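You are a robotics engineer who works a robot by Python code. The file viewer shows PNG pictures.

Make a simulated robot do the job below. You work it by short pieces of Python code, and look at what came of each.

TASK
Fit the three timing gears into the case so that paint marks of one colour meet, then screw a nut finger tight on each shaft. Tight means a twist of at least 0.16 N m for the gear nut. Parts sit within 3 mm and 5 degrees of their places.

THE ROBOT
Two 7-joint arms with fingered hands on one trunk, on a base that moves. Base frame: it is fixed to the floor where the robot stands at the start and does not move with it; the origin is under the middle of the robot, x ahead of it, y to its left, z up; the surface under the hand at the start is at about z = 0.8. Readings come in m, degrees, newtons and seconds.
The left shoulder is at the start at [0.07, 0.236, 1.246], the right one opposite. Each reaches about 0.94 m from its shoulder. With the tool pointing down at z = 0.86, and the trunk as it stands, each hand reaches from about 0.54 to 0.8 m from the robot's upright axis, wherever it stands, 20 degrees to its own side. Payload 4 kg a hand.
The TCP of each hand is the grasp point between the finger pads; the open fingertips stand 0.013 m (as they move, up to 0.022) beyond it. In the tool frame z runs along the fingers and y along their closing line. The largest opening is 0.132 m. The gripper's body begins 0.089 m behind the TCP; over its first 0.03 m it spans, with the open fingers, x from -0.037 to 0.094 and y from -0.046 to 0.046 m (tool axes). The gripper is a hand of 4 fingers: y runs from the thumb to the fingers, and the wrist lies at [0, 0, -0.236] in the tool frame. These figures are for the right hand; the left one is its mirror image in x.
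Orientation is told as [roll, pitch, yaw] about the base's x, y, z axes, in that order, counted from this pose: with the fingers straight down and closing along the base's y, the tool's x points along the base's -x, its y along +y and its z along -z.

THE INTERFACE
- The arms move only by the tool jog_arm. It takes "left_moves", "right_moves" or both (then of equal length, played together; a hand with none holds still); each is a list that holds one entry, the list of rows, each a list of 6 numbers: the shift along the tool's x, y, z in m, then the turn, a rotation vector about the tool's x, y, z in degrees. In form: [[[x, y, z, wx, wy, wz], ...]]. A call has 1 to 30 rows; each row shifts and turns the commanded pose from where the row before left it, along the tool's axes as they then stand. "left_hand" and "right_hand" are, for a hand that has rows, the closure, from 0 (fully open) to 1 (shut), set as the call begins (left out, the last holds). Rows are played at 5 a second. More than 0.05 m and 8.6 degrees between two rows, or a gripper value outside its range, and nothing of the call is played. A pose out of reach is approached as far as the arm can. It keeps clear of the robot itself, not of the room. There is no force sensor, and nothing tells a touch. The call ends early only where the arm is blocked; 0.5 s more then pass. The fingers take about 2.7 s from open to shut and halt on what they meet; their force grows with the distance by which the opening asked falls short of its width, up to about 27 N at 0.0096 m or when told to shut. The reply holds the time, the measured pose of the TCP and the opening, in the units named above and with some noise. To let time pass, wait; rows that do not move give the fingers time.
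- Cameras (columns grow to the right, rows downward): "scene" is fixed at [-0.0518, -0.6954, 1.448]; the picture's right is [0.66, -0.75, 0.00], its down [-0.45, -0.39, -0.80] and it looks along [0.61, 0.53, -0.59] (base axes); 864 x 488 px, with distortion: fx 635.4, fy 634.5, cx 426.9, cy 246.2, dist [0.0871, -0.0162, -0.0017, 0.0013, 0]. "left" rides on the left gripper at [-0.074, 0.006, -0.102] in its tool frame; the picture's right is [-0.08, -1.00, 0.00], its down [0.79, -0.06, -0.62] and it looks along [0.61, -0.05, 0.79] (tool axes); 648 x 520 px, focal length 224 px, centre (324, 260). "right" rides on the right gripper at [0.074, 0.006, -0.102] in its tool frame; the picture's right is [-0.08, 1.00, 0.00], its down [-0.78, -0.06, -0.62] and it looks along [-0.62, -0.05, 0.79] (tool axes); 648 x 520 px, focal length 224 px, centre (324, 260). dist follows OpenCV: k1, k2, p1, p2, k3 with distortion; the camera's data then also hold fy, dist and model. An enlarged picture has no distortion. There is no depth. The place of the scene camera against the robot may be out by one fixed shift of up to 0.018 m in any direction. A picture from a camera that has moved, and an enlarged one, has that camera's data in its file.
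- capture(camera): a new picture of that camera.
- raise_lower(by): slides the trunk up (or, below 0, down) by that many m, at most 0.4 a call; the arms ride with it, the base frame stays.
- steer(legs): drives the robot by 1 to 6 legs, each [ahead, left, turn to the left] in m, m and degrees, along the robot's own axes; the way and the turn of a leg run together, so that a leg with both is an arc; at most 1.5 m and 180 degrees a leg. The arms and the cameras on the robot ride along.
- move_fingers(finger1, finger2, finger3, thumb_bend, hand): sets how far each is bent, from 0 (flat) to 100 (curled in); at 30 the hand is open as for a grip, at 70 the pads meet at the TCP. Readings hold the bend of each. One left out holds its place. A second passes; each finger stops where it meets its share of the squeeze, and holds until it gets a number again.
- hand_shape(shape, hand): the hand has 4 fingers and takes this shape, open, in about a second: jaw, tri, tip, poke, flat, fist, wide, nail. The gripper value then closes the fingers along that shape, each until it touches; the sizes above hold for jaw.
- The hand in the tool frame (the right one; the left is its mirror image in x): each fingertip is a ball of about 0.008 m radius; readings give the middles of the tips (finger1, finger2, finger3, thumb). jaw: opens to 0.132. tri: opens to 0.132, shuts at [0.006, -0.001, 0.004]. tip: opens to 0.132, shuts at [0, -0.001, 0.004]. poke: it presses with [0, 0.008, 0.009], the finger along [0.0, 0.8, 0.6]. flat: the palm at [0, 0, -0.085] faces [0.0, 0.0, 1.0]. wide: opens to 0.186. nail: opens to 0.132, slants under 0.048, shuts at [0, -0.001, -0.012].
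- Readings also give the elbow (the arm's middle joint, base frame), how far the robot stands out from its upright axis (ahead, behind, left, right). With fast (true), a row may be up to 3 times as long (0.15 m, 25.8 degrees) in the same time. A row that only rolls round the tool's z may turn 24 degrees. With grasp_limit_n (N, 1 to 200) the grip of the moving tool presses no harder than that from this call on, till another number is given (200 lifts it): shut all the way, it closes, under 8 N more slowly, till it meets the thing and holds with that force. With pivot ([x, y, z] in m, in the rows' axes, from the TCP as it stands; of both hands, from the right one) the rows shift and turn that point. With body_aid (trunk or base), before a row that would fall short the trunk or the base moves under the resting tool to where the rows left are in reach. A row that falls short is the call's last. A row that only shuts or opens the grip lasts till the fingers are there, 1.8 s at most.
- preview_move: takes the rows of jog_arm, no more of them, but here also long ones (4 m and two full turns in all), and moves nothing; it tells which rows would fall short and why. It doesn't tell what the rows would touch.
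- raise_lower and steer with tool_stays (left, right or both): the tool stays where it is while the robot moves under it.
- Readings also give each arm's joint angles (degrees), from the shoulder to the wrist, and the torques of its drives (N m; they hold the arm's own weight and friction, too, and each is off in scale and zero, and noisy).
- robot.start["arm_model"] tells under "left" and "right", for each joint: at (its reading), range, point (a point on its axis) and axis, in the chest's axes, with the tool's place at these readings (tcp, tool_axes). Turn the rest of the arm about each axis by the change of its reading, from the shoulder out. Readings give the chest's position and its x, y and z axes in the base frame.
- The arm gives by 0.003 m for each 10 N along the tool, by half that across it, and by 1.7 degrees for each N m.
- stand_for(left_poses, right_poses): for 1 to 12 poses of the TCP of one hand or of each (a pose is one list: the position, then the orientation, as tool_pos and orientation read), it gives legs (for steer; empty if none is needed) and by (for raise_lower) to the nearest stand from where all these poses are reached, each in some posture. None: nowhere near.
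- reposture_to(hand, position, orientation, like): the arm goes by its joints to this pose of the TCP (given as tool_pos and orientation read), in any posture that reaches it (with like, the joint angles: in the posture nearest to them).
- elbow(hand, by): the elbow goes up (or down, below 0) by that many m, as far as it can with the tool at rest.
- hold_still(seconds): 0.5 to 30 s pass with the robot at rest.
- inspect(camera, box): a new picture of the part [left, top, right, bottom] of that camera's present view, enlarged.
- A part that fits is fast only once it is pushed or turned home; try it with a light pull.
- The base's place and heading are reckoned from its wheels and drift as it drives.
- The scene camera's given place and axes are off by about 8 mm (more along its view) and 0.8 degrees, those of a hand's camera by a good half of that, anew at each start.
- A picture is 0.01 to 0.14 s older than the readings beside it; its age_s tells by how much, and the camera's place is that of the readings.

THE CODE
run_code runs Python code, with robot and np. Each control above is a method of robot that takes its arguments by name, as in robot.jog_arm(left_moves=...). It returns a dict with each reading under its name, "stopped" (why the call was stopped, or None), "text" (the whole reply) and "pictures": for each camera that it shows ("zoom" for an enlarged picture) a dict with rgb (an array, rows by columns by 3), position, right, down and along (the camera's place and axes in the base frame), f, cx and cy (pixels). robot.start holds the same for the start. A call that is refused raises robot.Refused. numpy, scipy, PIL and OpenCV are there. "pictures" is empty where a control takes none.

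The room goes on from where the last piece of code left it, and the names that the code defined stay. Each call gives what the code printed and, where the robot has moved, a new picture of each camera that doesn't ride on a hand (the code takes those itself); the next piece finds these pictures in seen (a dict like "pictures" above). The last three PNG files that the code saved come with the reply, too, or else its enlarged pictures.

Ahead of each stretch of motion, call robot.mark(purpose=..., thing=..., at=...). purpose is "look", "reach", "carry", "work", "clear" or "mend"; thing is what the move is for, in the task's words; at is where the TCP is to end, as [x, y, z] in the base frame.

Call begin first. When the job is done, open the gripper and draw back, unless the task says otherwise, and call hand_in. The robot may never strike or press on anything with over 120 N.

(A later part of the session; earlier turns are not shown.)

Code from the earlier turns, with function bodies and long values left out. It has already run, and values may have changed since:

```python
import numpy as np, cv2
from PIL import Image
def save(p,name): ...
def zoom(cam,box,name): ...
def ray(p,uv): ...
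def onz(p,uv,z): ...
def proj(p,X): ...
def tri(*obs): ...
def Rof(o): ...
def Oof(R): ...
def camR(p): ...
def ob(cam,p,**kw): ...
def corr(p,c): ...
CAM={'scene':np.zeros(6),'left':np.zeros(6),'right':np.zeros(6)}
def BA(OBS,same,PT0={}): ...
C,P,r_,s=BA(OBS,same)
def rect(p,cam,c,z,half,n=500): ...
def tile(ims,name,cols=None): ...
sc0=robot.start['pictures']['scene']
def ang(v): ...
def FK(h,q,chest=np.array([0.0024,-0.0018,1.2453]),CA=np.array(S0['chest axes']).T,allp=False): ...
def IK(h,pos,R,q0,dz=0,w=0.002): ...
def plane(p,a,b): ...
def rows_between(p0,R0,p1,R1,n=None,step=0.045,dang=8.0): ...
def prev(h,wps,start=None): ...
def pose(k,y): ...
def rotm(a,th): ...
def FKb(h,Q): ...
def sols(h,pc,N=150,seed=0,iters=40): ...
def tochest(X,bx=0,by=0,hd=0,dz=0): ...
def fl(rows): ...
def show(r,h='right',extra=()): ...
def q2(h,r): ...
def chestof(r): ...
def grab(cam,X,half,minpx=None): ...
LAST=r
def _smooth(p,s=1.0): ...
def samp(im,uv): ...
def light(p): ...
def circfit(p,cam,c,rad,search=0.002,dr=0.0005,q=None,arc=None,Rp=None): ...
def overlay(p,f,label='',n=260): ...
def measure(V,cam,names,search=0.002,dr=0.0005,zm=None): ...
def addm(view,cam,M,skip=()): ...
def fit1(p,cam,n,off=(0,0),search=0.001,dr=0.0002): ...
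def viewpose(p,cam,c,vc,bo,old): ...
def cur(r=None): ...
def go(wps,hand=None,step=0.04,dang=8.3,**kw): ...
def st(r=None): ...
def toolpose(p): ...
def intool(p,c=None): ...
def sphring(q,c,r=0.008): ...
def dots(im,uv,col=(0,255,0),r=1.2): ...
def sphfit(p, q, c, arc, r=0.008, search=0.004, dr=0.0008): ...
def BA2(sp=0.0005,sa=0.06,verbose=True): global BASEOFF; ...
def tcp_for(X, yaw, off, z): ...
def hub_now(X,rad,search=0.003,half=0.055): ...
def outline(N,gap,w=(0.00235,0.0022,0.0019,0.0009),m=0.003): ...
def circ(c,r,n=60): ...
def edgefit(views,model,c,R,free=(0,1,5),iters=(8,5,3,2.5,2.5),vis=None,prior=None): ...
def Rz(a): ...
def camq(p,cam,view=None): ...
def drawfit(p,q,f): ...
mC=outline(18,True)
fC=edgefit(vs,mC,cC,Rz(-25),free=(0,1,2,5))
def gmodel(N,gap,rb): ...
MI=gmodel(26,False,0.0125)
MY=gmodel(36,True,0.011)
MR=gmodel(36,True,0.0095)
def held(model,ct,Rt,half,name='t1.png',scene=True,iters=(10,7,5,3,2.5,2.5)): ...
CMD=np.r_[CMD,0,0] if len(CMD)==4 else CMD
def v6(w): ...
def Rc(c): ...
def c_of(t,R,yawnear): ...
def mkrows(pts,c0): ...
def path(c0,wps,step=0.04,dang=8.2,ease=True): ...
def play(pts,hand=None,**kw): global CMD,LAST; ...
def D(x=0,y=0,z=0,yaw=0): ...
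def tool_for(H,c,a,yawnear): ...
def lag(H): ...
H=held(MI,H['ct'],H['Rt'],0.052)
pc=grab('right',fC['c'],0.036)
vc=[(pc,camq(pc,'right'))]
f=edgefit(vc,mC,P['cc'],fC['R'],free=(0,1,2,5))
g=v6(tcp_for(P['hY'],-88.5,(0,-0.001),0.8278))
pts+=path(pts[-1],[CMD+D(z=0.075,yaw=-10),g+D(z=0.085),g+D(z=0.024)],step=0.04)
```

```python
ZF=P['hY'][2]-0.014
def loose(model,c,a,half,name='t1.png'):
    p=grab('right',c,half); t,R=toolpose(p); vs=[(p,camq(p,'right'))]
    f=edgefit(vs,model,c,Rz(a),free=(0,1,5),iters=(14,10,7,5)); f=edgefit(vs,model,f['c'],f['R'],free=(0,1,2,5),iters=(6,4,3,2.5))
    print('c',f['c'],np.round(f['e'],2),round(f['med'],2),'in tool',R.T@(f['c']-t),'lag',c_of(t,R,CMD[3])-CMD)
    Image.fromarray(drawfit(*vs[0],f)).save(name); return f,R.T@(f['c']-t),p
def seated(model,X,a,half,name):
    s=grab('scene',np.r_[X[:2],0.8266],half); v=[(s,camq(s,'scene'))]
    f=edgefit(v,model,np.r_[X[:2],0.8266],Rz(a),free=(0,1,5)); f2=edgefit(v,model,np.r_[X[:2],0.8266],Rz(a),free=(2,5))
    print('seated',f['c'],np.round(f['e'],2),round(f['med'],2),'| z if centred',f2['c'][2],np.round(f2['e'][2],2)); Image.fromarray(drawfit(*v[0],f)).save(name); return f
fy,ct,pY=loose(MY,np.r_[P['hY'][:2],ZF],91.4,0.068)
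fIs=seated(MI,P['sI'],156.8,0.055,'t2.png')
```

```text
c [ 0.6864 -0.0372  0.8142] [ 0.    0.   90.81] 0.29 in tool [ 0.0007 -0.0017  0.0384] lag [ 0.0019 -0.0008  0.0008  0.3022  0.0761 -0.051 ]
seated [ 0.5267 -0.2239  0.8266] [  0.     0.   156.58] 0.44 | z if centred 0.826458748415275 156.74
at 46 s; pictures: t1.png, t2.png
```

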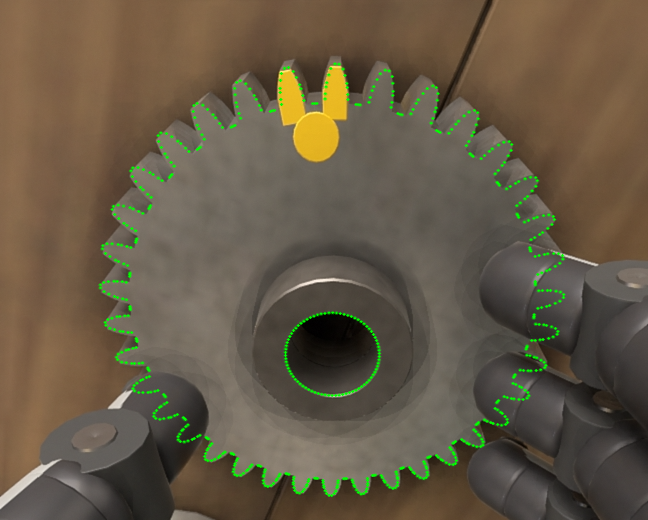

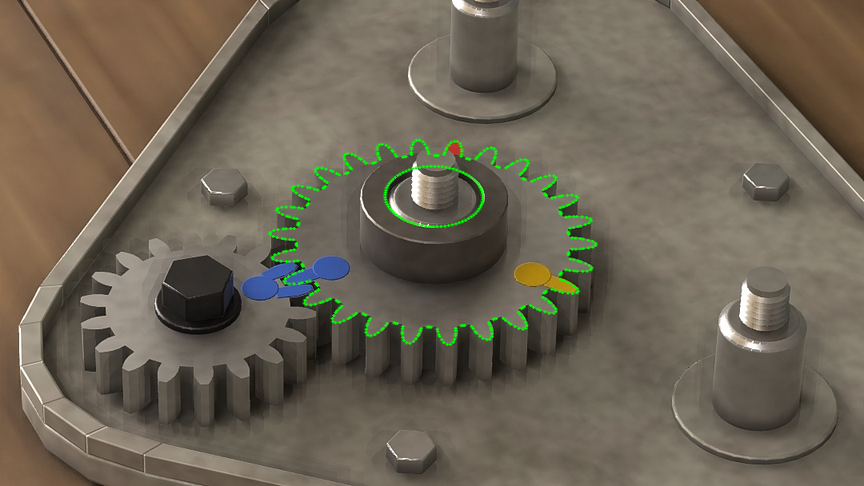

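```python
def grip_gear(ct,zf=0.0140):
    sh=Rc(CMD)@np.array([ct[0],ct[1]+0.0008,0]); g=CMD+D(sh[0],sh[1],-(ct[2]-zf)); dz=ct[2]-zf
    r=play([g+D(z=dz*0.65),g+D(z=dz*0.3),g+D(z=0.002),g])
    r=play([g]*12,hand=1.0); st()
robot.mark(purpose='reach',thing='yellow-marked timing gear',at=[0.6855,-0.0365,0.8275])
grip_gear(ct)
p=grab('right',fy['c'],0.068); save(p,'t1.png'); save(grab('scene',fy['c']+[0,0,0.01],0.06),'t2.png')
```

```text
t 49.9 cmd [  0.6853  -0.0365   0.8274 -88.5      0.       0.    ] meas [0.6847, -0.0363, 0.8278] [0.0, 0.1, -88.2] w 0.0225 
  tips [[0.0221, 0.0077, 0.0054], [0.0002, 0.0252, 0.0052], [-0.0226, 0.0064, 0.0036], [-0.0002, -0.0239, 0.0028]] bend [71.0, 60.0, 71.0, 60.0] 
  q [83.7, 3.0, -118.4, 37.1, -66.4, 18.4, 135.7] tau [19.07, -0.04, 6.51, -1.83, 0.71, -0.4, 0.11]
at 50 s; pictures: scene, t1.png, t2.png
```

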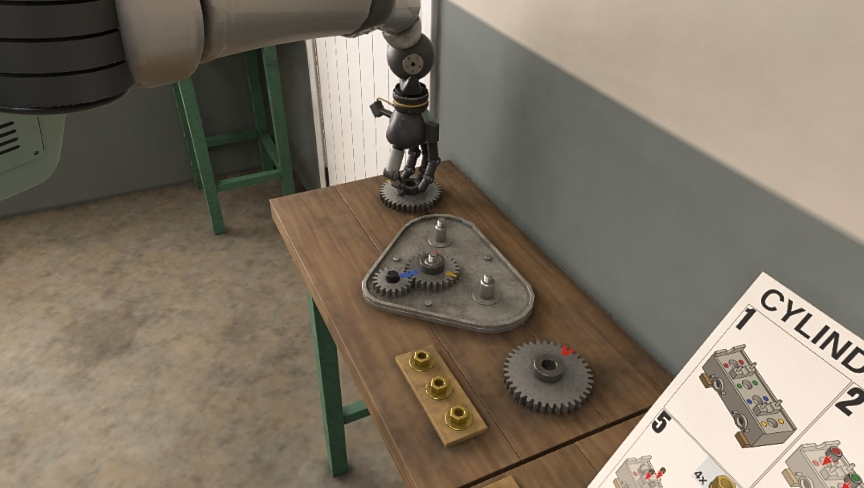

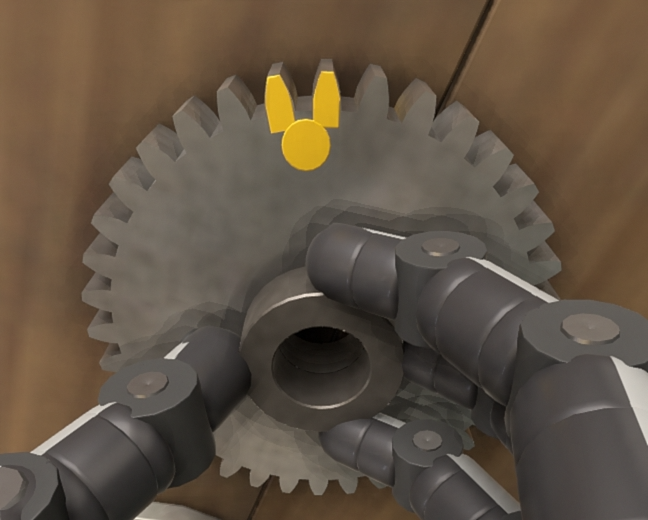

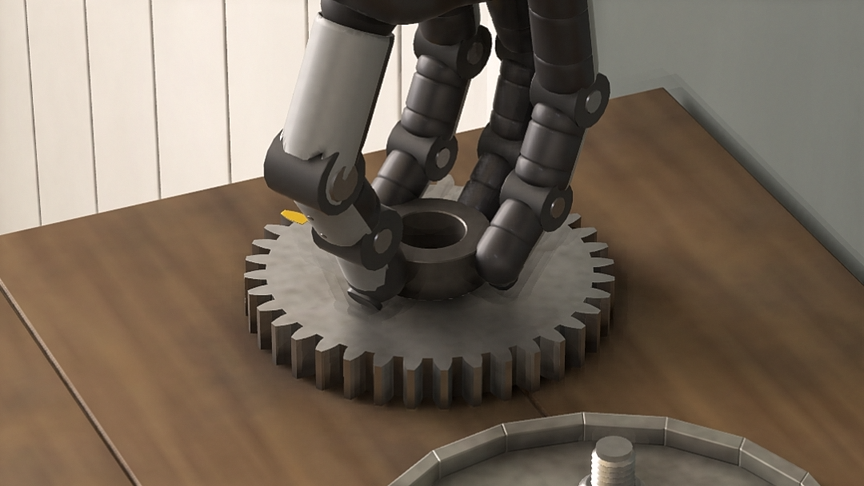

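```python
robot.mark(purpose='carry',thing='yellow-marked timing gear',at=[float(P['sB'][0]),float(P['sB'][1]),0.842])
c=CMD.copy(); r=play([c+D(z=z) for z in (0.003,0.009,0.017,0.025)]); st()
```

```text
t 51.9 cmd [  0.6853  -0.0365   0.8524 -88.5      0.       0.    ] meas [0.685, -0.0365, 0.852] [0.0, 0.1, -88.3] w 0.0213 
  tips [[0.0221, 0.0077, 0.0054], [0.0002, 0.0252, 0.0052], [-0.0226, 0.0064, 0.0036], [-0.0002, -0.0239, 0.0028]] bend [70.0, 60.0, 71.0, 61.0] 
  q [86.3, 5.2, -116.0, 41.7, -68.8, 16.6, 136.7] tau [24.37, -0.9, 10.19, -2.21, -0.01, -0.08, 0.04]
at 52 s; pictures: scene
```

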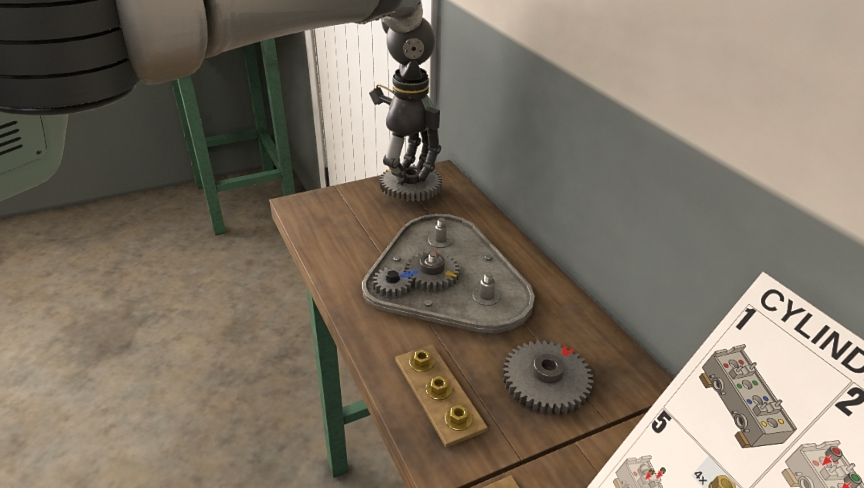

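```python
H=held(MY,np.array([0,0.001,0.016]),Rof([0,0,-88.2]).T@Rz(90.8),0.068); print('lag',lag(H))
```

```text
hand: c [ 0.6874 -0.0357  0.8376] e [ 1.92  0.06 91.13] med 0.34 | in tool [0.0002 0.0014 0.0151] tool [ 0.6861 -0.0359  0.8527] [ -0.15   0.08 -88.09]
scene (same height and tilt): c [ 0.686  -0.0372  0.8376] [ 1.92  0.06 91.38] 0.43
scene (free tilt): c [ 0.686  -0.0374  0.8376] [ 1.86  0.48 91.11] 0.36
lag [0.0008 0.0005 0.0003 0.4131 0.0783 0.1559]
at 52 s; pictures: t1.png
```

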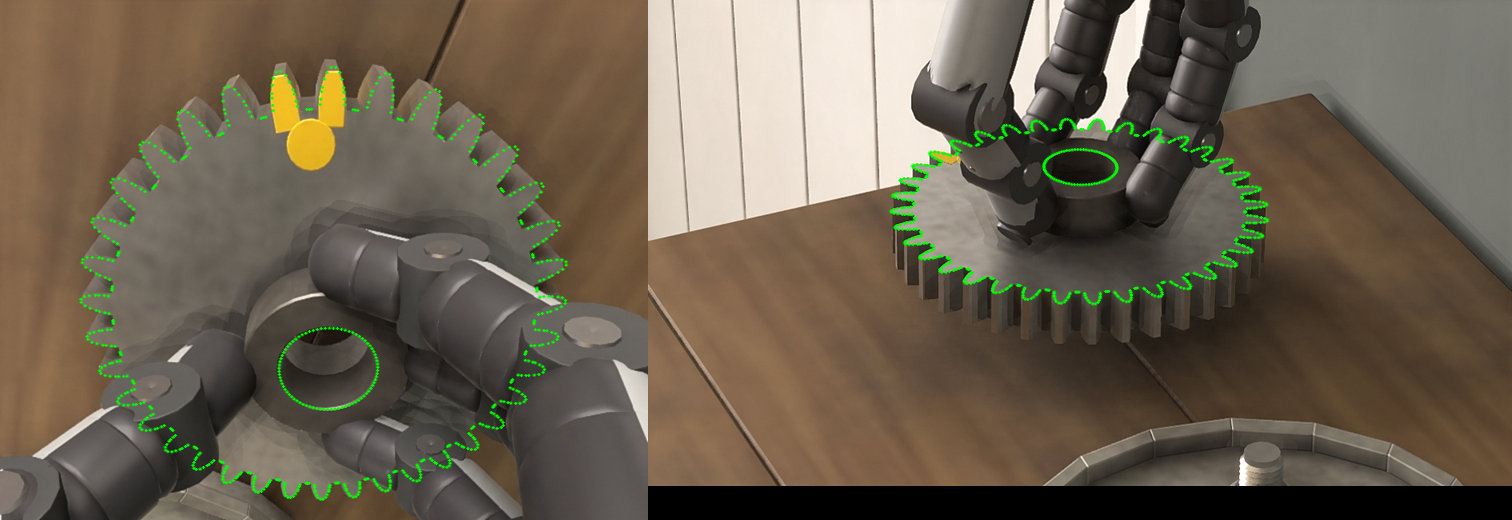

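```python
g=tool_for(H,[P['sB'][0],P['sB'][1],0.8735],100.8,-80)-np.array([0.0005,-0.001,0,0.3,0,0]); print(g)
pts=path(CMD,[CMD+D(z=0.075),CMD+D(-0.02,-0.04,0.065),g+D(0.015,0.03,0.03),g],step=0.03)
print(np.array(pts)[:,:3])
r=play(pts); st()
```

```text
[  0.5421  -0.3145   0.8886 -78.7113   0.4753  -1.7109]
[[ 0.6849 -0.0372  0.867 ]
 [ 0.6795 -0.0478  0.8932]
 [ 0.6678 -0.0706  0.9066]
 [ 0.6546 -0.0962  0.912 ]
 [ 0.6412 -0.1222  0.914 ]
 [ 0.6278 -0.1482  0.9145]
 [ 0.6144 -0.1743  0.9138]
 [ 0.6009 -0.2002  0.9124]
 [ 0.5875 -0.2262  0.9102]
 [ 0.5741 -0.2521  0.9071]
 [ 0.5609 -0.2778  0.9027]
 [ 0.5479 -0.303   0.8954]
 [ 0.5421 -0.3145  0.8886]]
t 55.7 cmd [  0.5421  -0.3145   0.8886 -78.7113   0.4753  -1.7109] meas [0.5411, -0.3157, 0.8878] [1.5, 0.1, -79.0] w 0.021 
  tips [[0.0221, 0.0077, 0.0054], [0.0002, 0.0252, 0.0052], [-0.0233, 0.0068, 0.0051], [-0.0001, -0.0232, 0.0033]] bend [70.0, 59.0, 71.0, 61.0] 
  q [99.4, 61.9, -118.8, 102.3, -67.7, -1.0, 126.2] tau [15.37, -3.54, 16.66, -0.22, 0.1, -0.06, 0.01]
at 56 s; pictures: scene
```

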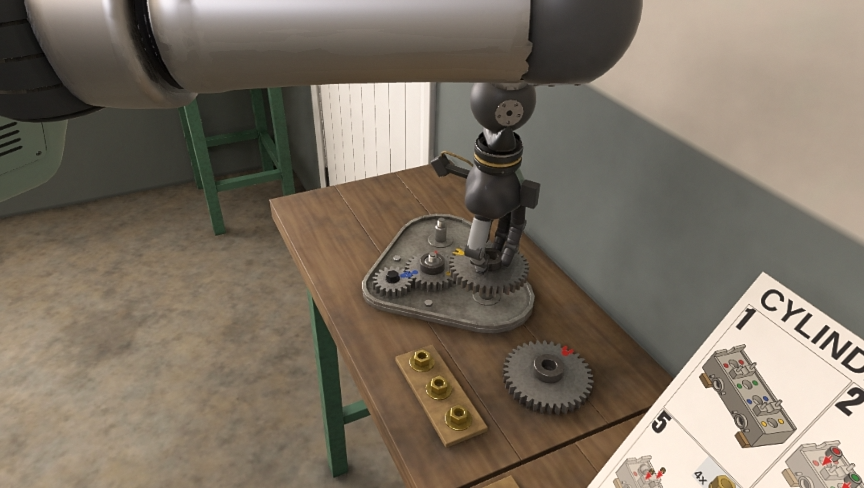

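```python
cI=np.r_[fIs['c'][:2],0.8265]; aI=156.65
def versus(H,target,a_t,refs):
    """place of the held gear, with the hand camera located on seated parts"""
    offs=[]
    for model,c,a,half in refs:
        p=grab('right',c,half); v=[(p,camq(p,'right'))]
        f=edgefit(v,model,c,Rz(a),free=(0,1,5),iters=(10,7,5)); f=edgefit(v,model,f['c'],f['R'],free=(0,1,2,5),iters=(5,4,3,2.5))
        print(' ref seen at',f['c'],np.round(f['e'][2],2),round(f['med'],2),'offset mm',np.round((f['c']-c)*1e3,2)); offs.append(f['c']-c)
        Image.fromarray(drawfit(*v[0],f)).save('t2.png')
    c=H['f']['c']-np.mean(offs,0)
    o=corr(light(sc0),CAM['scene'])['position']; cs=o+(H['fs']['c']-o)*(c[2]-o[2])/(H['fs']['c'][2]-o[2])
    print(' gear by hand cam',c,'by scene',cs,'| to go mm: hand',np.round((target[:2]-c[:2])*1e3,2),'scene',np.round((target[:2]-cs[:2])*1e3,2),'angle',round(a_t-H['f']['e'][2],2),round(a_t-H['fs']['e'][2],2))
    return c,cs
H=held(MY,H['ct'],H['Rt'],0.068); print('lag',lag(H))
c1,c2=versus(H,P['sB'],100.8,[(mC,P['cc'],-23.6,0.036),(MI,cI,aI,0.05)])
```

```text
hand: c [ 0.5436 -0.3155  0.8729] e [ 0.83 -0.2  99.68] med 0.38 | in tool [-0.0001  0.0013  0.0163] tool [ 0.5419 -0.3158  0.8891] [  1.54   0.13 -78.98]
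scene (same height and tilt): c [ 0.5433 -0.3149  0.8729] [  0.83  -0.2  100.24] 0.36
scene (free tilt): c [ 0.5433 -0.3148  0.8729] [  0.75  -0.32 100.4 ] 0.28
lag [-0.0002 -0.0013  0.0005 -0.2748 -0.0544  0.2245]
 ref seen at [ 0.4678 -0.1972  0.8253] -23.38 0.35 offset mm [ 1.2   0.32 -1.31]
 ref seen at [ 0.5282 -0.2238  0.8267] 156.77 0.44 offset mm [1.51 0.08 0.21]
 gear by hand cam [ 0.5422 -0.3157  0.8734] by scene [ 0.5427 -0.3152  0.8734] | to go mm: hand [2.12 0.83] scene [1.63 0.25] angle 1.12 0.4
at 56 s; pictures: t1.png, t2.png
```

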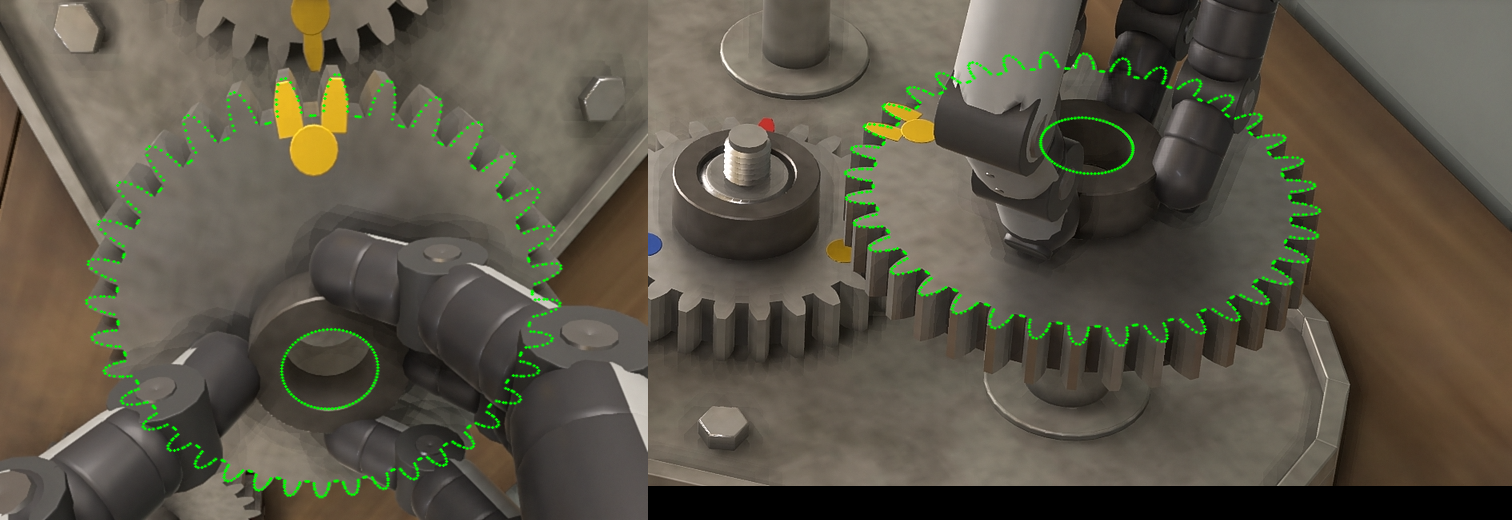

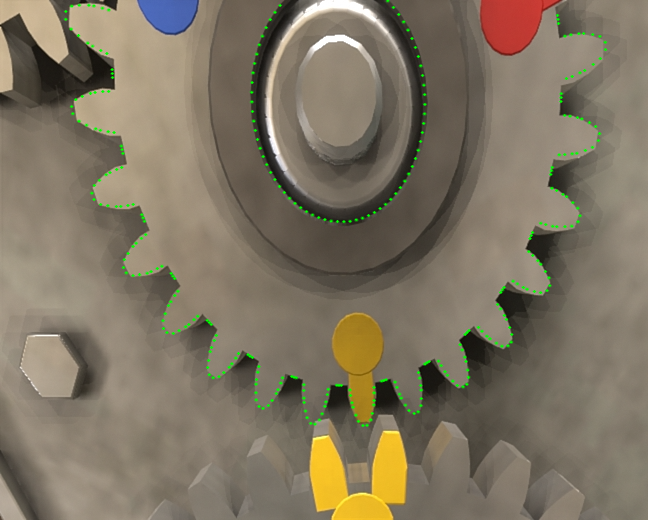

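```python
c=CMD+np.array([0.0013,0.0004,0,0.8,-0.1,-0.8])
r=play([c+D(z=-z) for z in (0.004,0.011,0.017,0.022,0.026,0.0295)]); st()
```

```text
t 57.2 cmd [  0.5434  -0.3141   0.8591 -77.9113   0.3753  -2.5109] meas [0.5433, -0.3152, 0.8595] [2.3, -0.2, -77.7] w 0.021 
  tips [[0.0221, 0.0077, 0.0054], [0.0002, 0.0252, 0.0052], [-0.0231, 0.0062, 0.0051], [-0.0001, -0.0232, 0.0033]] bend [70.0, 59.0, 71.0, 61.0] 
  q [95.6, 61.0, -119.2, 100.6, -63.6, -3.4, 124.1] tau [15.54, -2.4, 17.57, 0.26, 0.91, 0.02, -0.09]
at 57 s; pictures: scene
```

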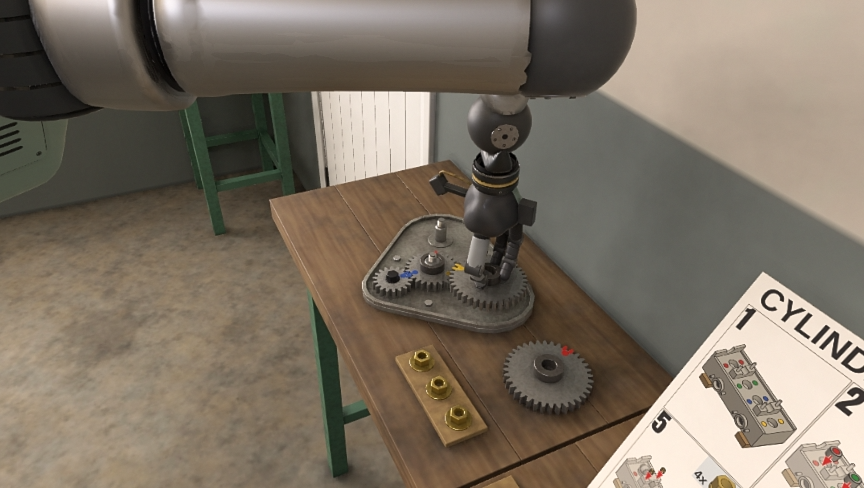

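```python
H=held(MY,H['ct'],H['Rt'],0.068); print('lag',lag(H))
c1,c2=versus(H,P['sB'],100.8,[(MI,cI,aI,0.05)])
save(grab('right',cI+(P['wB']-P['wI'])*39/93+[0,0,0.004],0.025),'t2.png')
```

```text
hand: c [ 0.5457 -0.316   0.8446] e [  0.12   1.03 101.11] med 0.34 | in tool [-0.0002  0.0011  0.0165] tool [ 0.544  -0.3162  0.861 ] [  2.36  -0.19 -77.54]
scene (same height and tilt): c [ 0.5451 -0.3147  0.8446] [  0.12   1.03 101.05] 0.45
scene (free tilt): c [ 0.545  -0.3146  0.8446] [  0.34   0.64 101.53] 0.31
lag [ 0.0006 -0.0021  0.0019  0.3769 -0.0476  0.1654]
 ref seen at [ 0.5282 -0.2249  0.8261] 156.18 0.33 offset mm [ 1.51 -0.99 -0.43]
 gear by hand cam [ 0.5442 -0.315   0.845 ] by scene [ 0.5445 -0.3149  0.845 ] | to go mm: hand [0.11 0.11] scene [-0.21 -0.02] angle -0.31 -0.73
at 57 s; pictures: t1.png, t2.png
```

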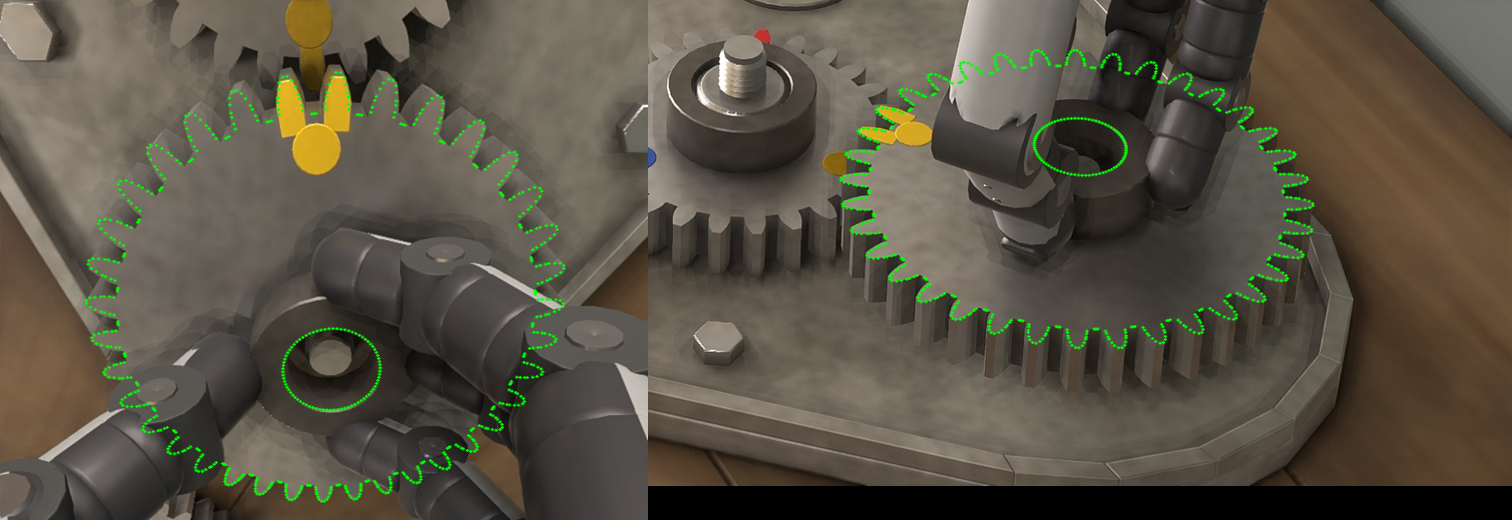

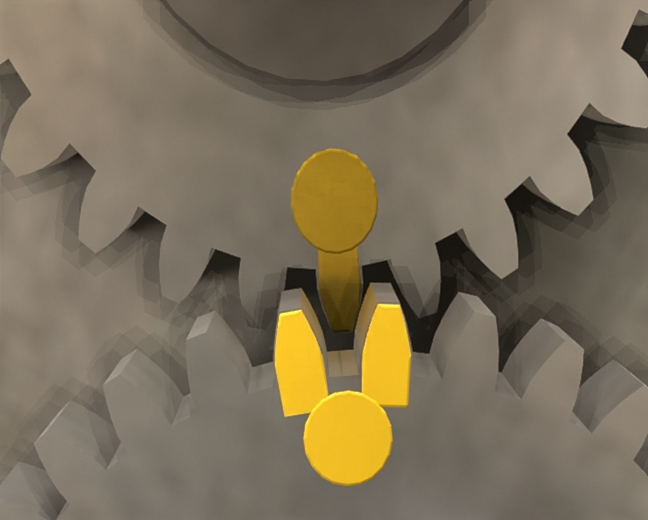

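```python
c=CMD+D(0,0,0,-0.15)
r=play([c+D(z=-z) for z in (0.003,0.007,0.011,0.015,0.0188)]); st()
```

```text
t 58.6 cmd [  0.5434  -0.3141   0.8403 -78.0613   0.3753  -2.5109] meas [0.5426, -0.3156, 0.8412] [2.3, -0.2, -77.7] w 0.0209 
  tips [[0.0222, 0.0061, 0.0053], [0.0002, 0.0252, 0.0052], [-0.0231, 0.0062, 0.0051], [0.0003, -0.0243, 0.0025]] bend [71.0, 60.0, 71.0, 61.0] 
  q [93.1, 60.2, -119.4, 98.9, -61.3, -4.2, 123.3] tau [14.01, -3.46, 15.93, 0.4, 0.91, 0.37, -0.06]
at 59 s; pictures: scene
```

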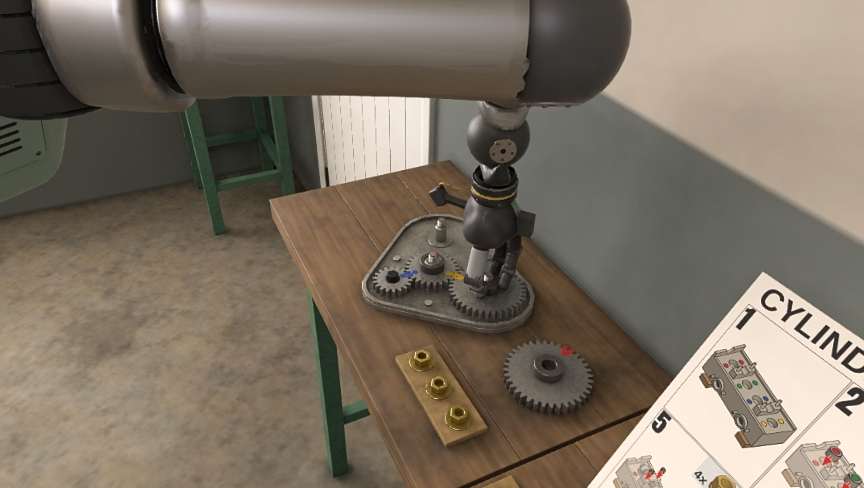

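```python
H=held(MY,H['ct'],H['Rt'],0.068); print('lag',lag(H))
c1,c2=versus(H,P['sB'],100.8,[(MI,cI,aI,0.05)])
```

```text
hand: c [ 0.5449 -0.3157  0.8262] e [ -0.56   0.01 100.86] med 0.36 | in tool [-0.0002  0.0009  0.0161] tool [ 0.5434 -0.3158  0.8423] [  2.4  -0.1 -77.5]
scene (same height and tilt): c [ 0.5448 -0.3149  0.8262] [ -0.56   0.01 100.84] 0.52
scene (free tilt): c [ 0.5447 -0.315   0.8262] [  0.07   0.04 101.27] 0.32
lag [-0.     -0.0017  0.002   0.5615  0.0451  0.1477]
 ref seen at [ 0.5273 -0.2244  0.8261] 157.16 0.33 offset mm [ 0.63 -0.5  -0.43]
 gear by hand cam [ 0.5443 -0.3152  0.8267] by scene [ 0.5443 -0.3152  0.8267] | to go mm: hand [0.05 0.31] scene [0.02 0.32] angle -0.06 -0.47
at 59 s; pictures: t1.png, t2.png
```

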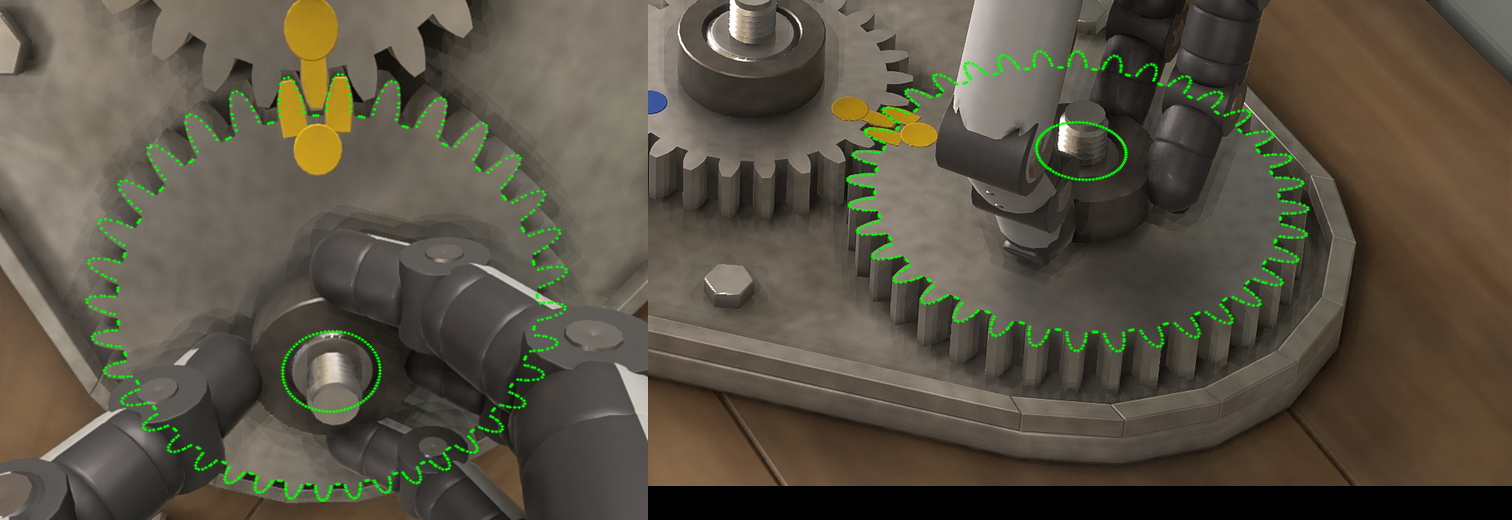

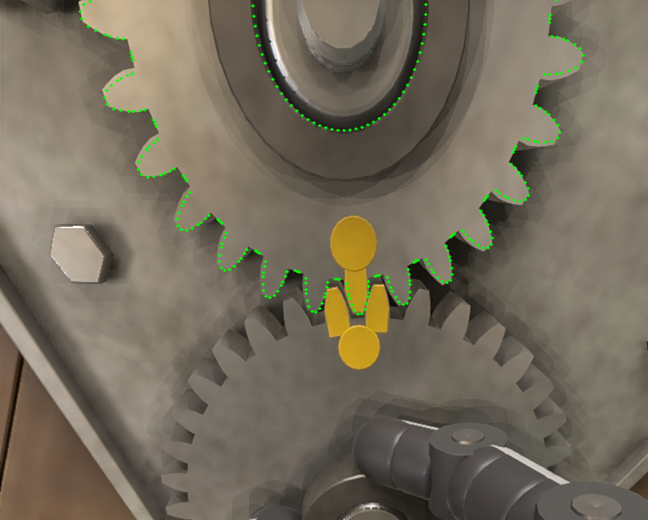

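```python
robot.mark(purpose='clear',thing='yellow-marked timing gear',at=[0.5434,-0.314,0.88])
c=CMD.copy(); up=c+D(z=0.028); up[4:]=0
r=play([c+D(z=0.0003)]*2+[c+D(z=0.0008)]+[c+D(z=0.001)]*4+[c+D(z=0.004),(c+up)/2,up],hand=0.58); st()
g=v6(tcp_for(P['hR'],150,(0,-0.001),0.8278))
robot.mark(purpose='reach',thing='red-marked timing gear',at=list(map(float,g[:3])))
wps=[CMD+D(z=0.05,yaw=15),g+D(0,0.03,0.09,-50),g+D(z=0.06),g+D(z=0.024)]
try:
    r=go(wps,dang=18)
except robot.Refused as e:
    print('refused',e)
st()
```

```text
t 62.8 cmd [  0.5434  -0.3141   0.8683 -78.0613   0.       0.    ] meas [0.5445, -0.3152, 0.8669] [0.1, 0.2, -78.1] w 0.056 
  tips [[0.0231, 0.0356, 0.0049], [0.0001, 0.0365, 0.005], [-0.0242, 0.0362, 0.005], [0.0, -0.0379, 0.0037]] bend [53.0, 53.0, 53.0, 53.0] 
  q [95.4, 59.7, -117.7, 98.1, -66.4, -0.5, 123.8] tau [13.12, -1.13, 12.29, 0.18, -0.07, -0.05, 0.05]
refused row 1 steps farther than a row can; nothing moved
t 62.8 cmd [  0.5434  -0.3141   0.8683 -78.0613   0.       0.    ] meas [0.5445, -0.3152, 0.8669] [0.1, 0.2, -78.1] w 0.056 
  tips [[0.0231, 0.0356, 0.0049], [0.0001, 0.0365, 0.005], [-0.0242, 0.0362, 0.005], [0.0, -0.0379, 0.0037]] bend [53.0, 53.0, 53.0, 53.0] 
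  q [95.4, 59.7, -117.7, 98.1, -66.4, -0.5, 123.8] tau [13.12, -1.13, 12.29, 0.18, -0.07, -0.05, 0.05]
at 63 s; pictures: scene
```

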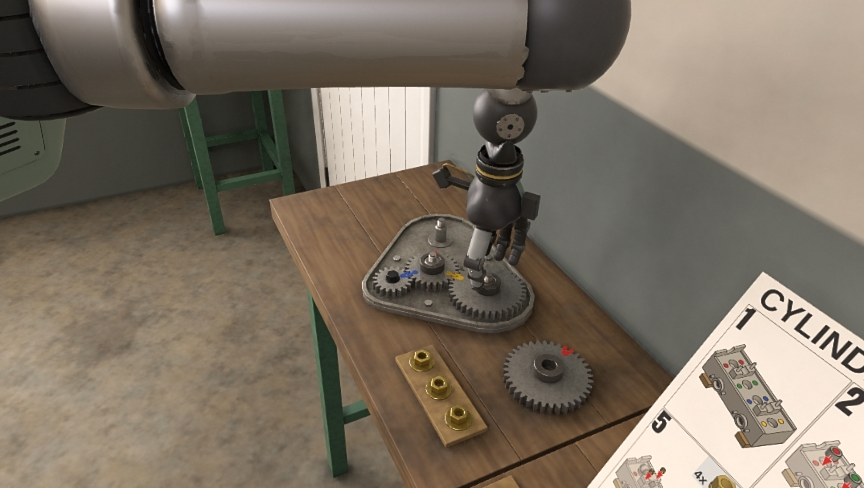

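```python
wps=[CMD+D(z=0.05,yaw=40),g+D(0,0.03,0.08,-90),g+D(z=0.06,yaw=-25),g+D(z=0.024)]
pts=path(CMD,wps,dang=8.5); print(len(pts))
r=play(pts); st()
```

```text
28
t 68.8 cmd [  0.4732  -0.4649   0.8518 150.       0.       0.    ] meas [0.4736, -0.4661, 0.8499] [0.1, -0.3, 150.2] w 0.056 
  tips [[0.0231, 0.0356, 0.0049], [0.0001, 0.0365, 0.005], [-0.0242, 0.0362, 0.005], [0.0, -0.0379, 0.0037]] bend [53.0, 53.0, 53.0, 53.0] 
  q [100.7, 80.7, -125.9, 98.2, -64.8, -1.7, -125.7] tau [7.68, -4.26, 11.82, -0.08, 0.06, -0.1, 0.06]
at 69 s; pictures: scene
```

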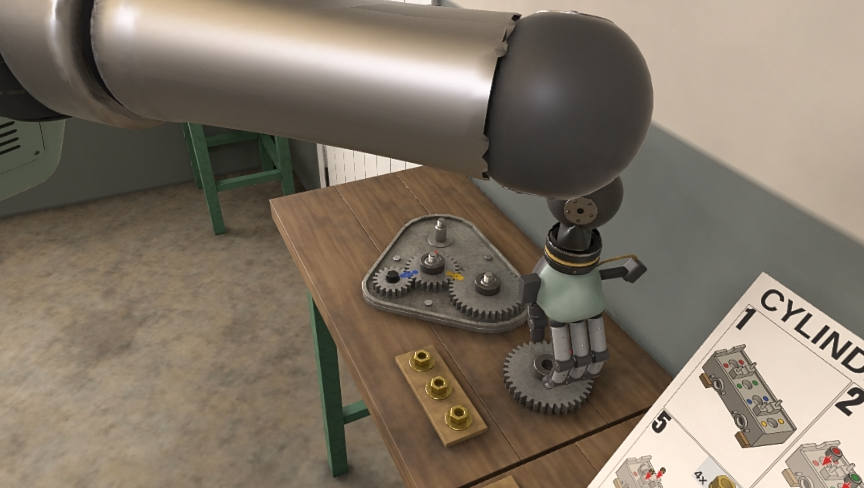

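```python
fr,ct,pR=loose(MR,np.r_[P['hR'][:2],ZF],1.5,0.068)
fYs=seated(MY,P['sB'],101,0.068,'t2.png')
fIs=seated(MI,P['sI'],156.8,0.055,'t3.png')
```

```text
c [ 0.4755 -0.4649  0.8135] [0.   0.   1.65] 0.28 in tool [ 0.0003 -0.0022  0.0376] lag [ 0.0012 -0.0018 -0.0007  0.3444  0.048   0.2842]
seated [ 0.5444 -0.315   0.8266] [  0.     0.   100.88] 0.45 | z if centred 0.826589660241317 100.89
seated [ 0.5267 -0.2239  0.8266] [  0.    0.  156.6] 0.5 | z if centred 0.8264416260413291 156.76
at 69 s; pictures: t1.png, t2.png, t3.png
```

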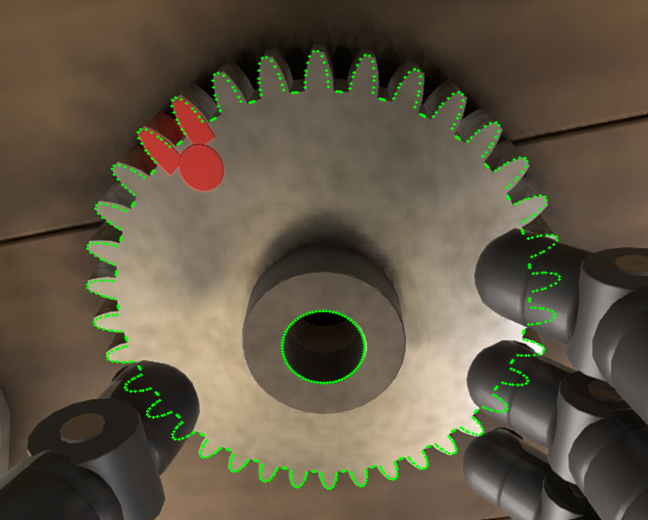

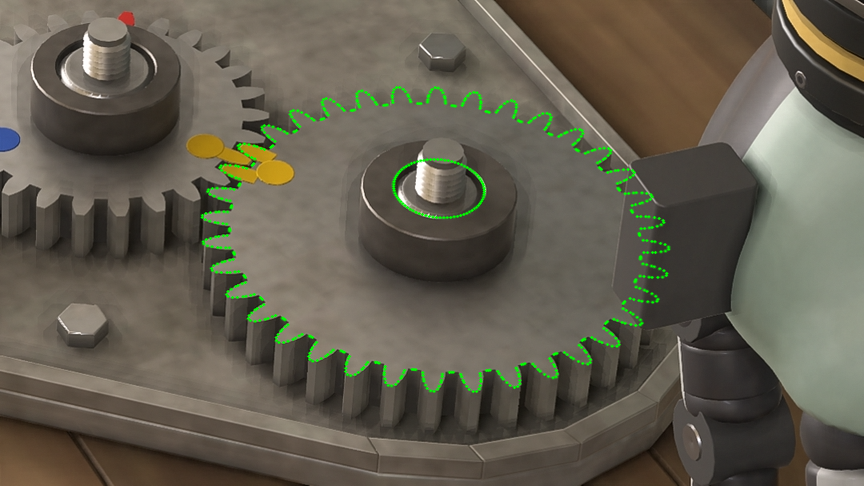

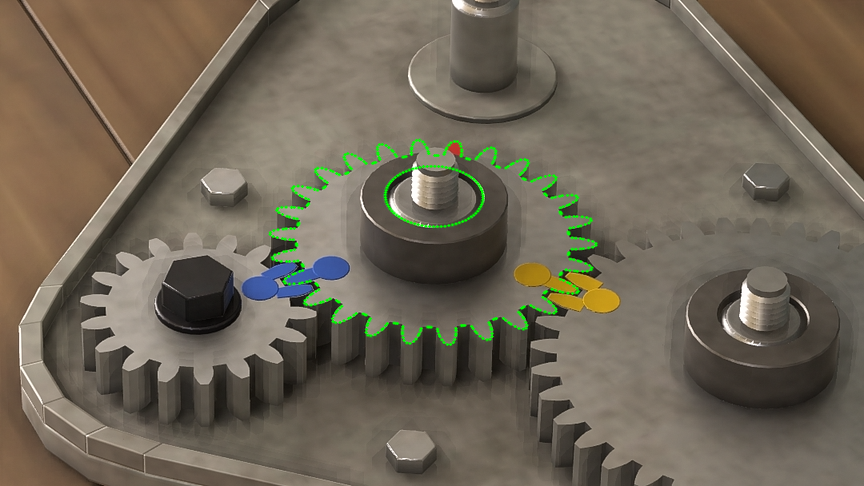

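```python
robot.mark(purpose='reach',thing='red-marked timing gear',at=[0.474,-0.464,0.828])
grip_gear(ct,zf=0.0137)
tp=np.array(LAST['right_fingertips'])
if tp[0,1]<0.011 and tp[2,1]<0.011 and tp[1,1]>0.02:
    robot.mark(purpose='carry',thing='red-marked timing gear',at=[float(P['sA'][0]),float(P['sA'][1]),0.842])
    c=CMD.copy(); r=play([c+D(z=z) for z in (0.003,0.009,0.017,0.025)]); st()
```

```text
t 72.8 cmd [  0.4741  -0.4639   0.8279 150.       0.       0.    ] meas [0.4758, -0.4625, 0.8278] [0.2, 0.0, 150.0] w 0.0227 
  tips [[0.0232, 0.0073, 0.0047], [-0.0003, 0.026, 0.0047], [-0.0228, 0.0083, 0.0039], [0.0004, -0.0244, 0.0028]] bend [70.0, 59.0, 70.0, 61.0] 
  q [96.3, 79.4, -124.3, 97.0, -61.8, -2.2, -125.4] tau [7.13, -2.78, 9.29, -0.44, -0.13, -0.09, -0.02]
t 74.8 cmd [  0.4741  -0.4639   0.8529 150.       0.       0.    ] meas [0.4749, -0.4634, 0.8509] [0.1, -0.4, 150.0] w 0.0217 
  tips [[0.0228, 0.0083, 0.0048], [-0.0003, 0.026, 0.0047], [-0.0228, 0.0083, 0.0039], [-0.0005, -0.0231, 0.0024]] bend [70.0, 59.0, 70.0, 61.0] 
  q [98.9, 81.3, -122.2, 99.0, -66.8, -2.2, -125.2] tau [11.32, -4.09, 16.71, 0.08, -0.04, -0.13, -0.05]
at 75 s; pictures: scene
```

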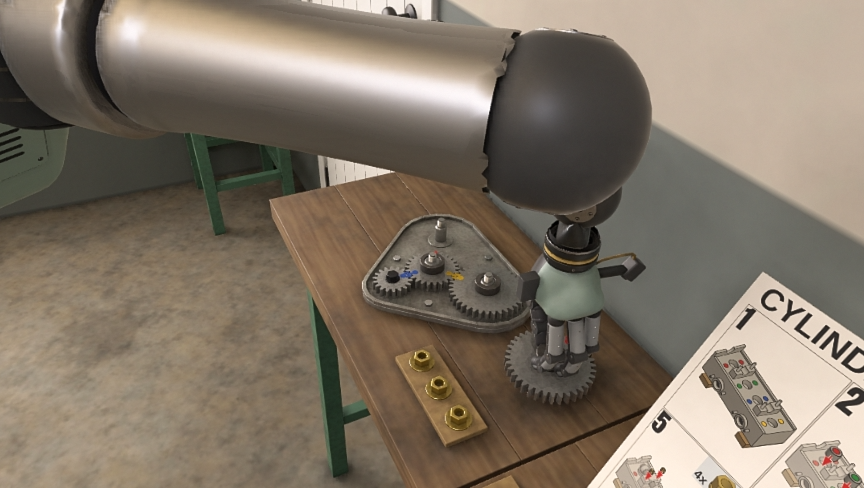

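```python
H=held(MR,np.array([0,0.001,0.0155]),Rof([0,0,150.3]).T@Rz(1.6),0.068); print('lag',lag(H))
```

```text
hand: c [ 0.4743 -0.4656  0.8368] e [ 1.71 -0.42  0.75] med 0.35 | in tool [-0.0002  0.0018  0.0158] tool [ 0.4755 -0.4642  0.8526] [  0.06  -0.35 150.15]
scene (same height and tilt): c [ 0.4731 -0.4649  0.8368] [ 1.71 -0.42  0.79] 0.31
scene (free tilt): c [ 0.4731 -0.4648  0.8368] [ 1.72 -0.44  0.82] 0.31
lag [ 0.0014 -0.0003 -0.0002  0.1526  0.1195  0.3359]
at 75 s; pictures: t1.png
```

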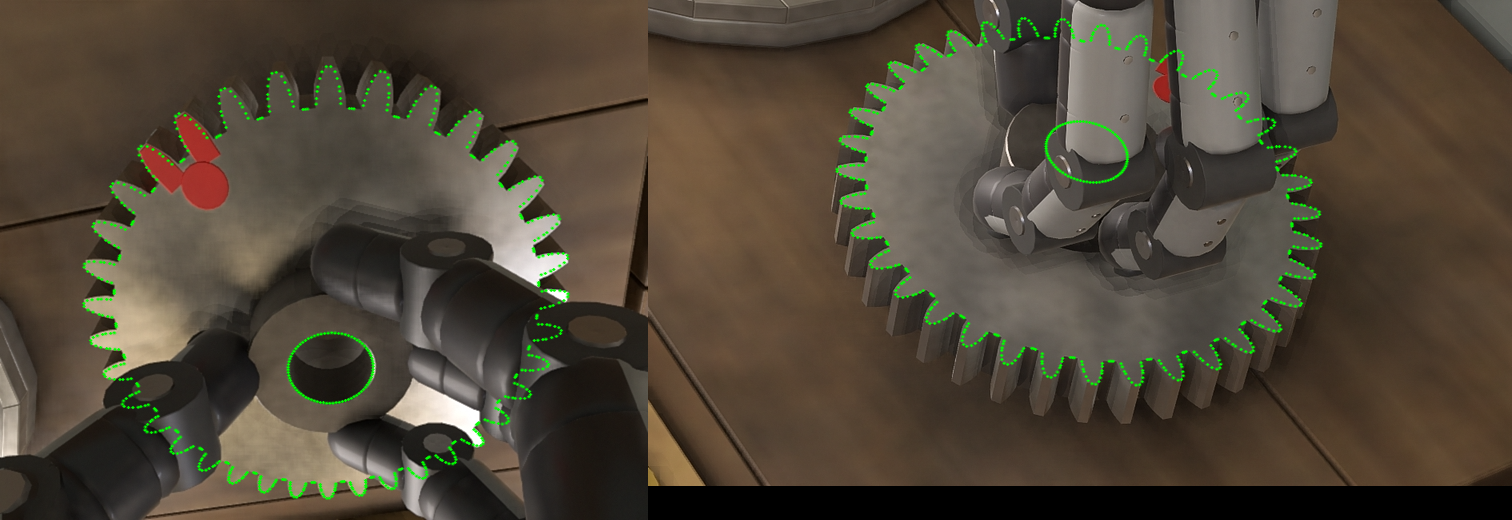

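```python
g=tool_for(H,[P['sA'][0],P['sA'][1],0.874],211.7,0)-np.array([0.0,-0.001,0,0.0,0,0]); print(g)
pts=path(CMD,[CMD+D(z=0.08,yaw=-15),CMD+D(0.02,0.04,0.06,-60),g+D(-0.015,-0.03,0.03,20),g],step=0.03,dang=8.4)
print(np.array(pts)[:,:4])
r=play(pts); st()
```

```text
[ 0.6057 -0.1763  0.8898  1.0934  1.747   0.1917]
[[  0.4745  -0.4632   0.8676 146.4932]
 [  0.477   -0.4578   0.8872 138.184 ]
 [  0.4811  -0.4492   0.8979 129.8748]
 [  0.4862  -0.4383   0.9045 121.5657]
 [  0.492   -0.4255   0.9087 113.2568]
 [  0.4986  -0.4113   0.9114 104.9479]
 [  0.5056  -0.3958   0.9131  96.6392]
 [  0.5132  -0.3793   0.9141  88.3307]
 [  0.5211  -0.3618   0.9144  80.0222]
 [  0.5294  -0.3435   0.9143  71.7138]
 [  0.5381  -0.3244   0.9138  63.4056]
 [  0.547   -0.3048   0.9129  55.0974]
 [  0.5561  -0.2846   0.9117  46.7893]
 [  0.5654  -0.2641   0.91    38.4812]
 [  0.5748  -0.2434   0.9078  30.1731]
 [  0.5842  -0.2226   0.9049  21.865 ]
 [  0.5934  -0.2024   0.9009  13.5566]
 [  0.6021  -0.1838   0.8947   5.248 ]
 [  0.6057  -0.1763   0.8898   1.0934]]
t 79.7 cmd [ 0.6057 -0.1763  0.8898  1.0934  1.747   0.1917] meas [0.6044, -0.1761, 0.8888] [1.8, 0.3, 1.2] w 0.0207 
  tips [[0.0228, 0.0083, 0.0048], [-0.0003, 0.026, 0.0047], [-0.0226, 0.0081, 0.0049], [-0.0001, -0.0228, 0.0029]] bend [70.0, 59.0, 70.0, 61.0] 
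  q [92.8, 39.4, -109.3, 86.4, -71.1, 4.3, 53.9] tau [20.5, -1.13, 16.88, -0.71, 0.18, 0.17, -0.08]
at 80 s; pictures: scene
```

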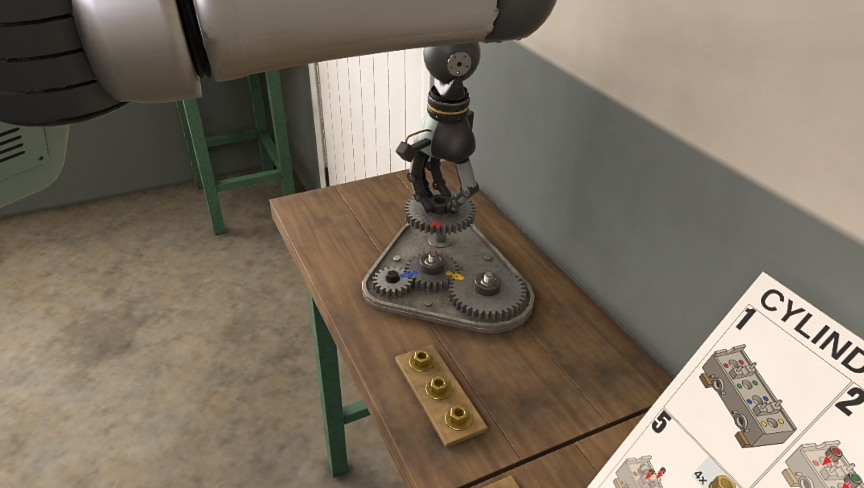

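```python
H=held(MR,H['ct'],H['Rt'],0.068); print('lag',lag(H))
c1,c2=versus(H,P['sA'],211.7-360,[(mC,P['cc'],-23.6,0.036),(MI,cI,aI,0.05)])
```

```text
hand: c [ 0.6066 -0.1723  0.8734] e [   0.65   -0.39 -148.85] med 0.35 | in tool [-0.0001  0.0022  0.0166] tool [ 0.6066 -0.1751  0.8899] [1.76 0.12 1.33]
scene (same height and tilt): c [ 0.6058 -0.1719  0.8734] [   0.65   -0.39 -149.18] 0.41
scene (free tilt): c [ 0.6056 -0.1719  0.8734] [   0.37   -0.74 -148.98] 0.38
lag [ 0.0009  0.0013  0.0001  0.2355  0.0096 -0.0267]
numpy/_core/fromnumeric.py:3860: RuntimeWarning: Mean of empty slice.
  return _methods._mean(a, axis=axis, dtype=dtype,
numpy/_core/_methods.py:144: RuntimeWarning: invalid value encountered in scalar divide
  ret = ret.dtype.type(ret / rcount)
 ref seen at [ 0.4666 -0.1975  0.8266] -23.6 nan offset mm [0. 0. 0.]
 ref seen at [ 0.5284 -0.223   0.8265] 156.43 0.38 offset mm [1.67 0.86 0.04]
 gear by hand cam [ 0.6058 -0.1728  0.8734] by scene [ 0.6057 -0.1719  0.8734] | to go mm: hand [ 0.03 -2.21] scene [ 0.14 -3.11] angle 0.55 0.68
at 80 s; pictures: t1.png, t2.png
```

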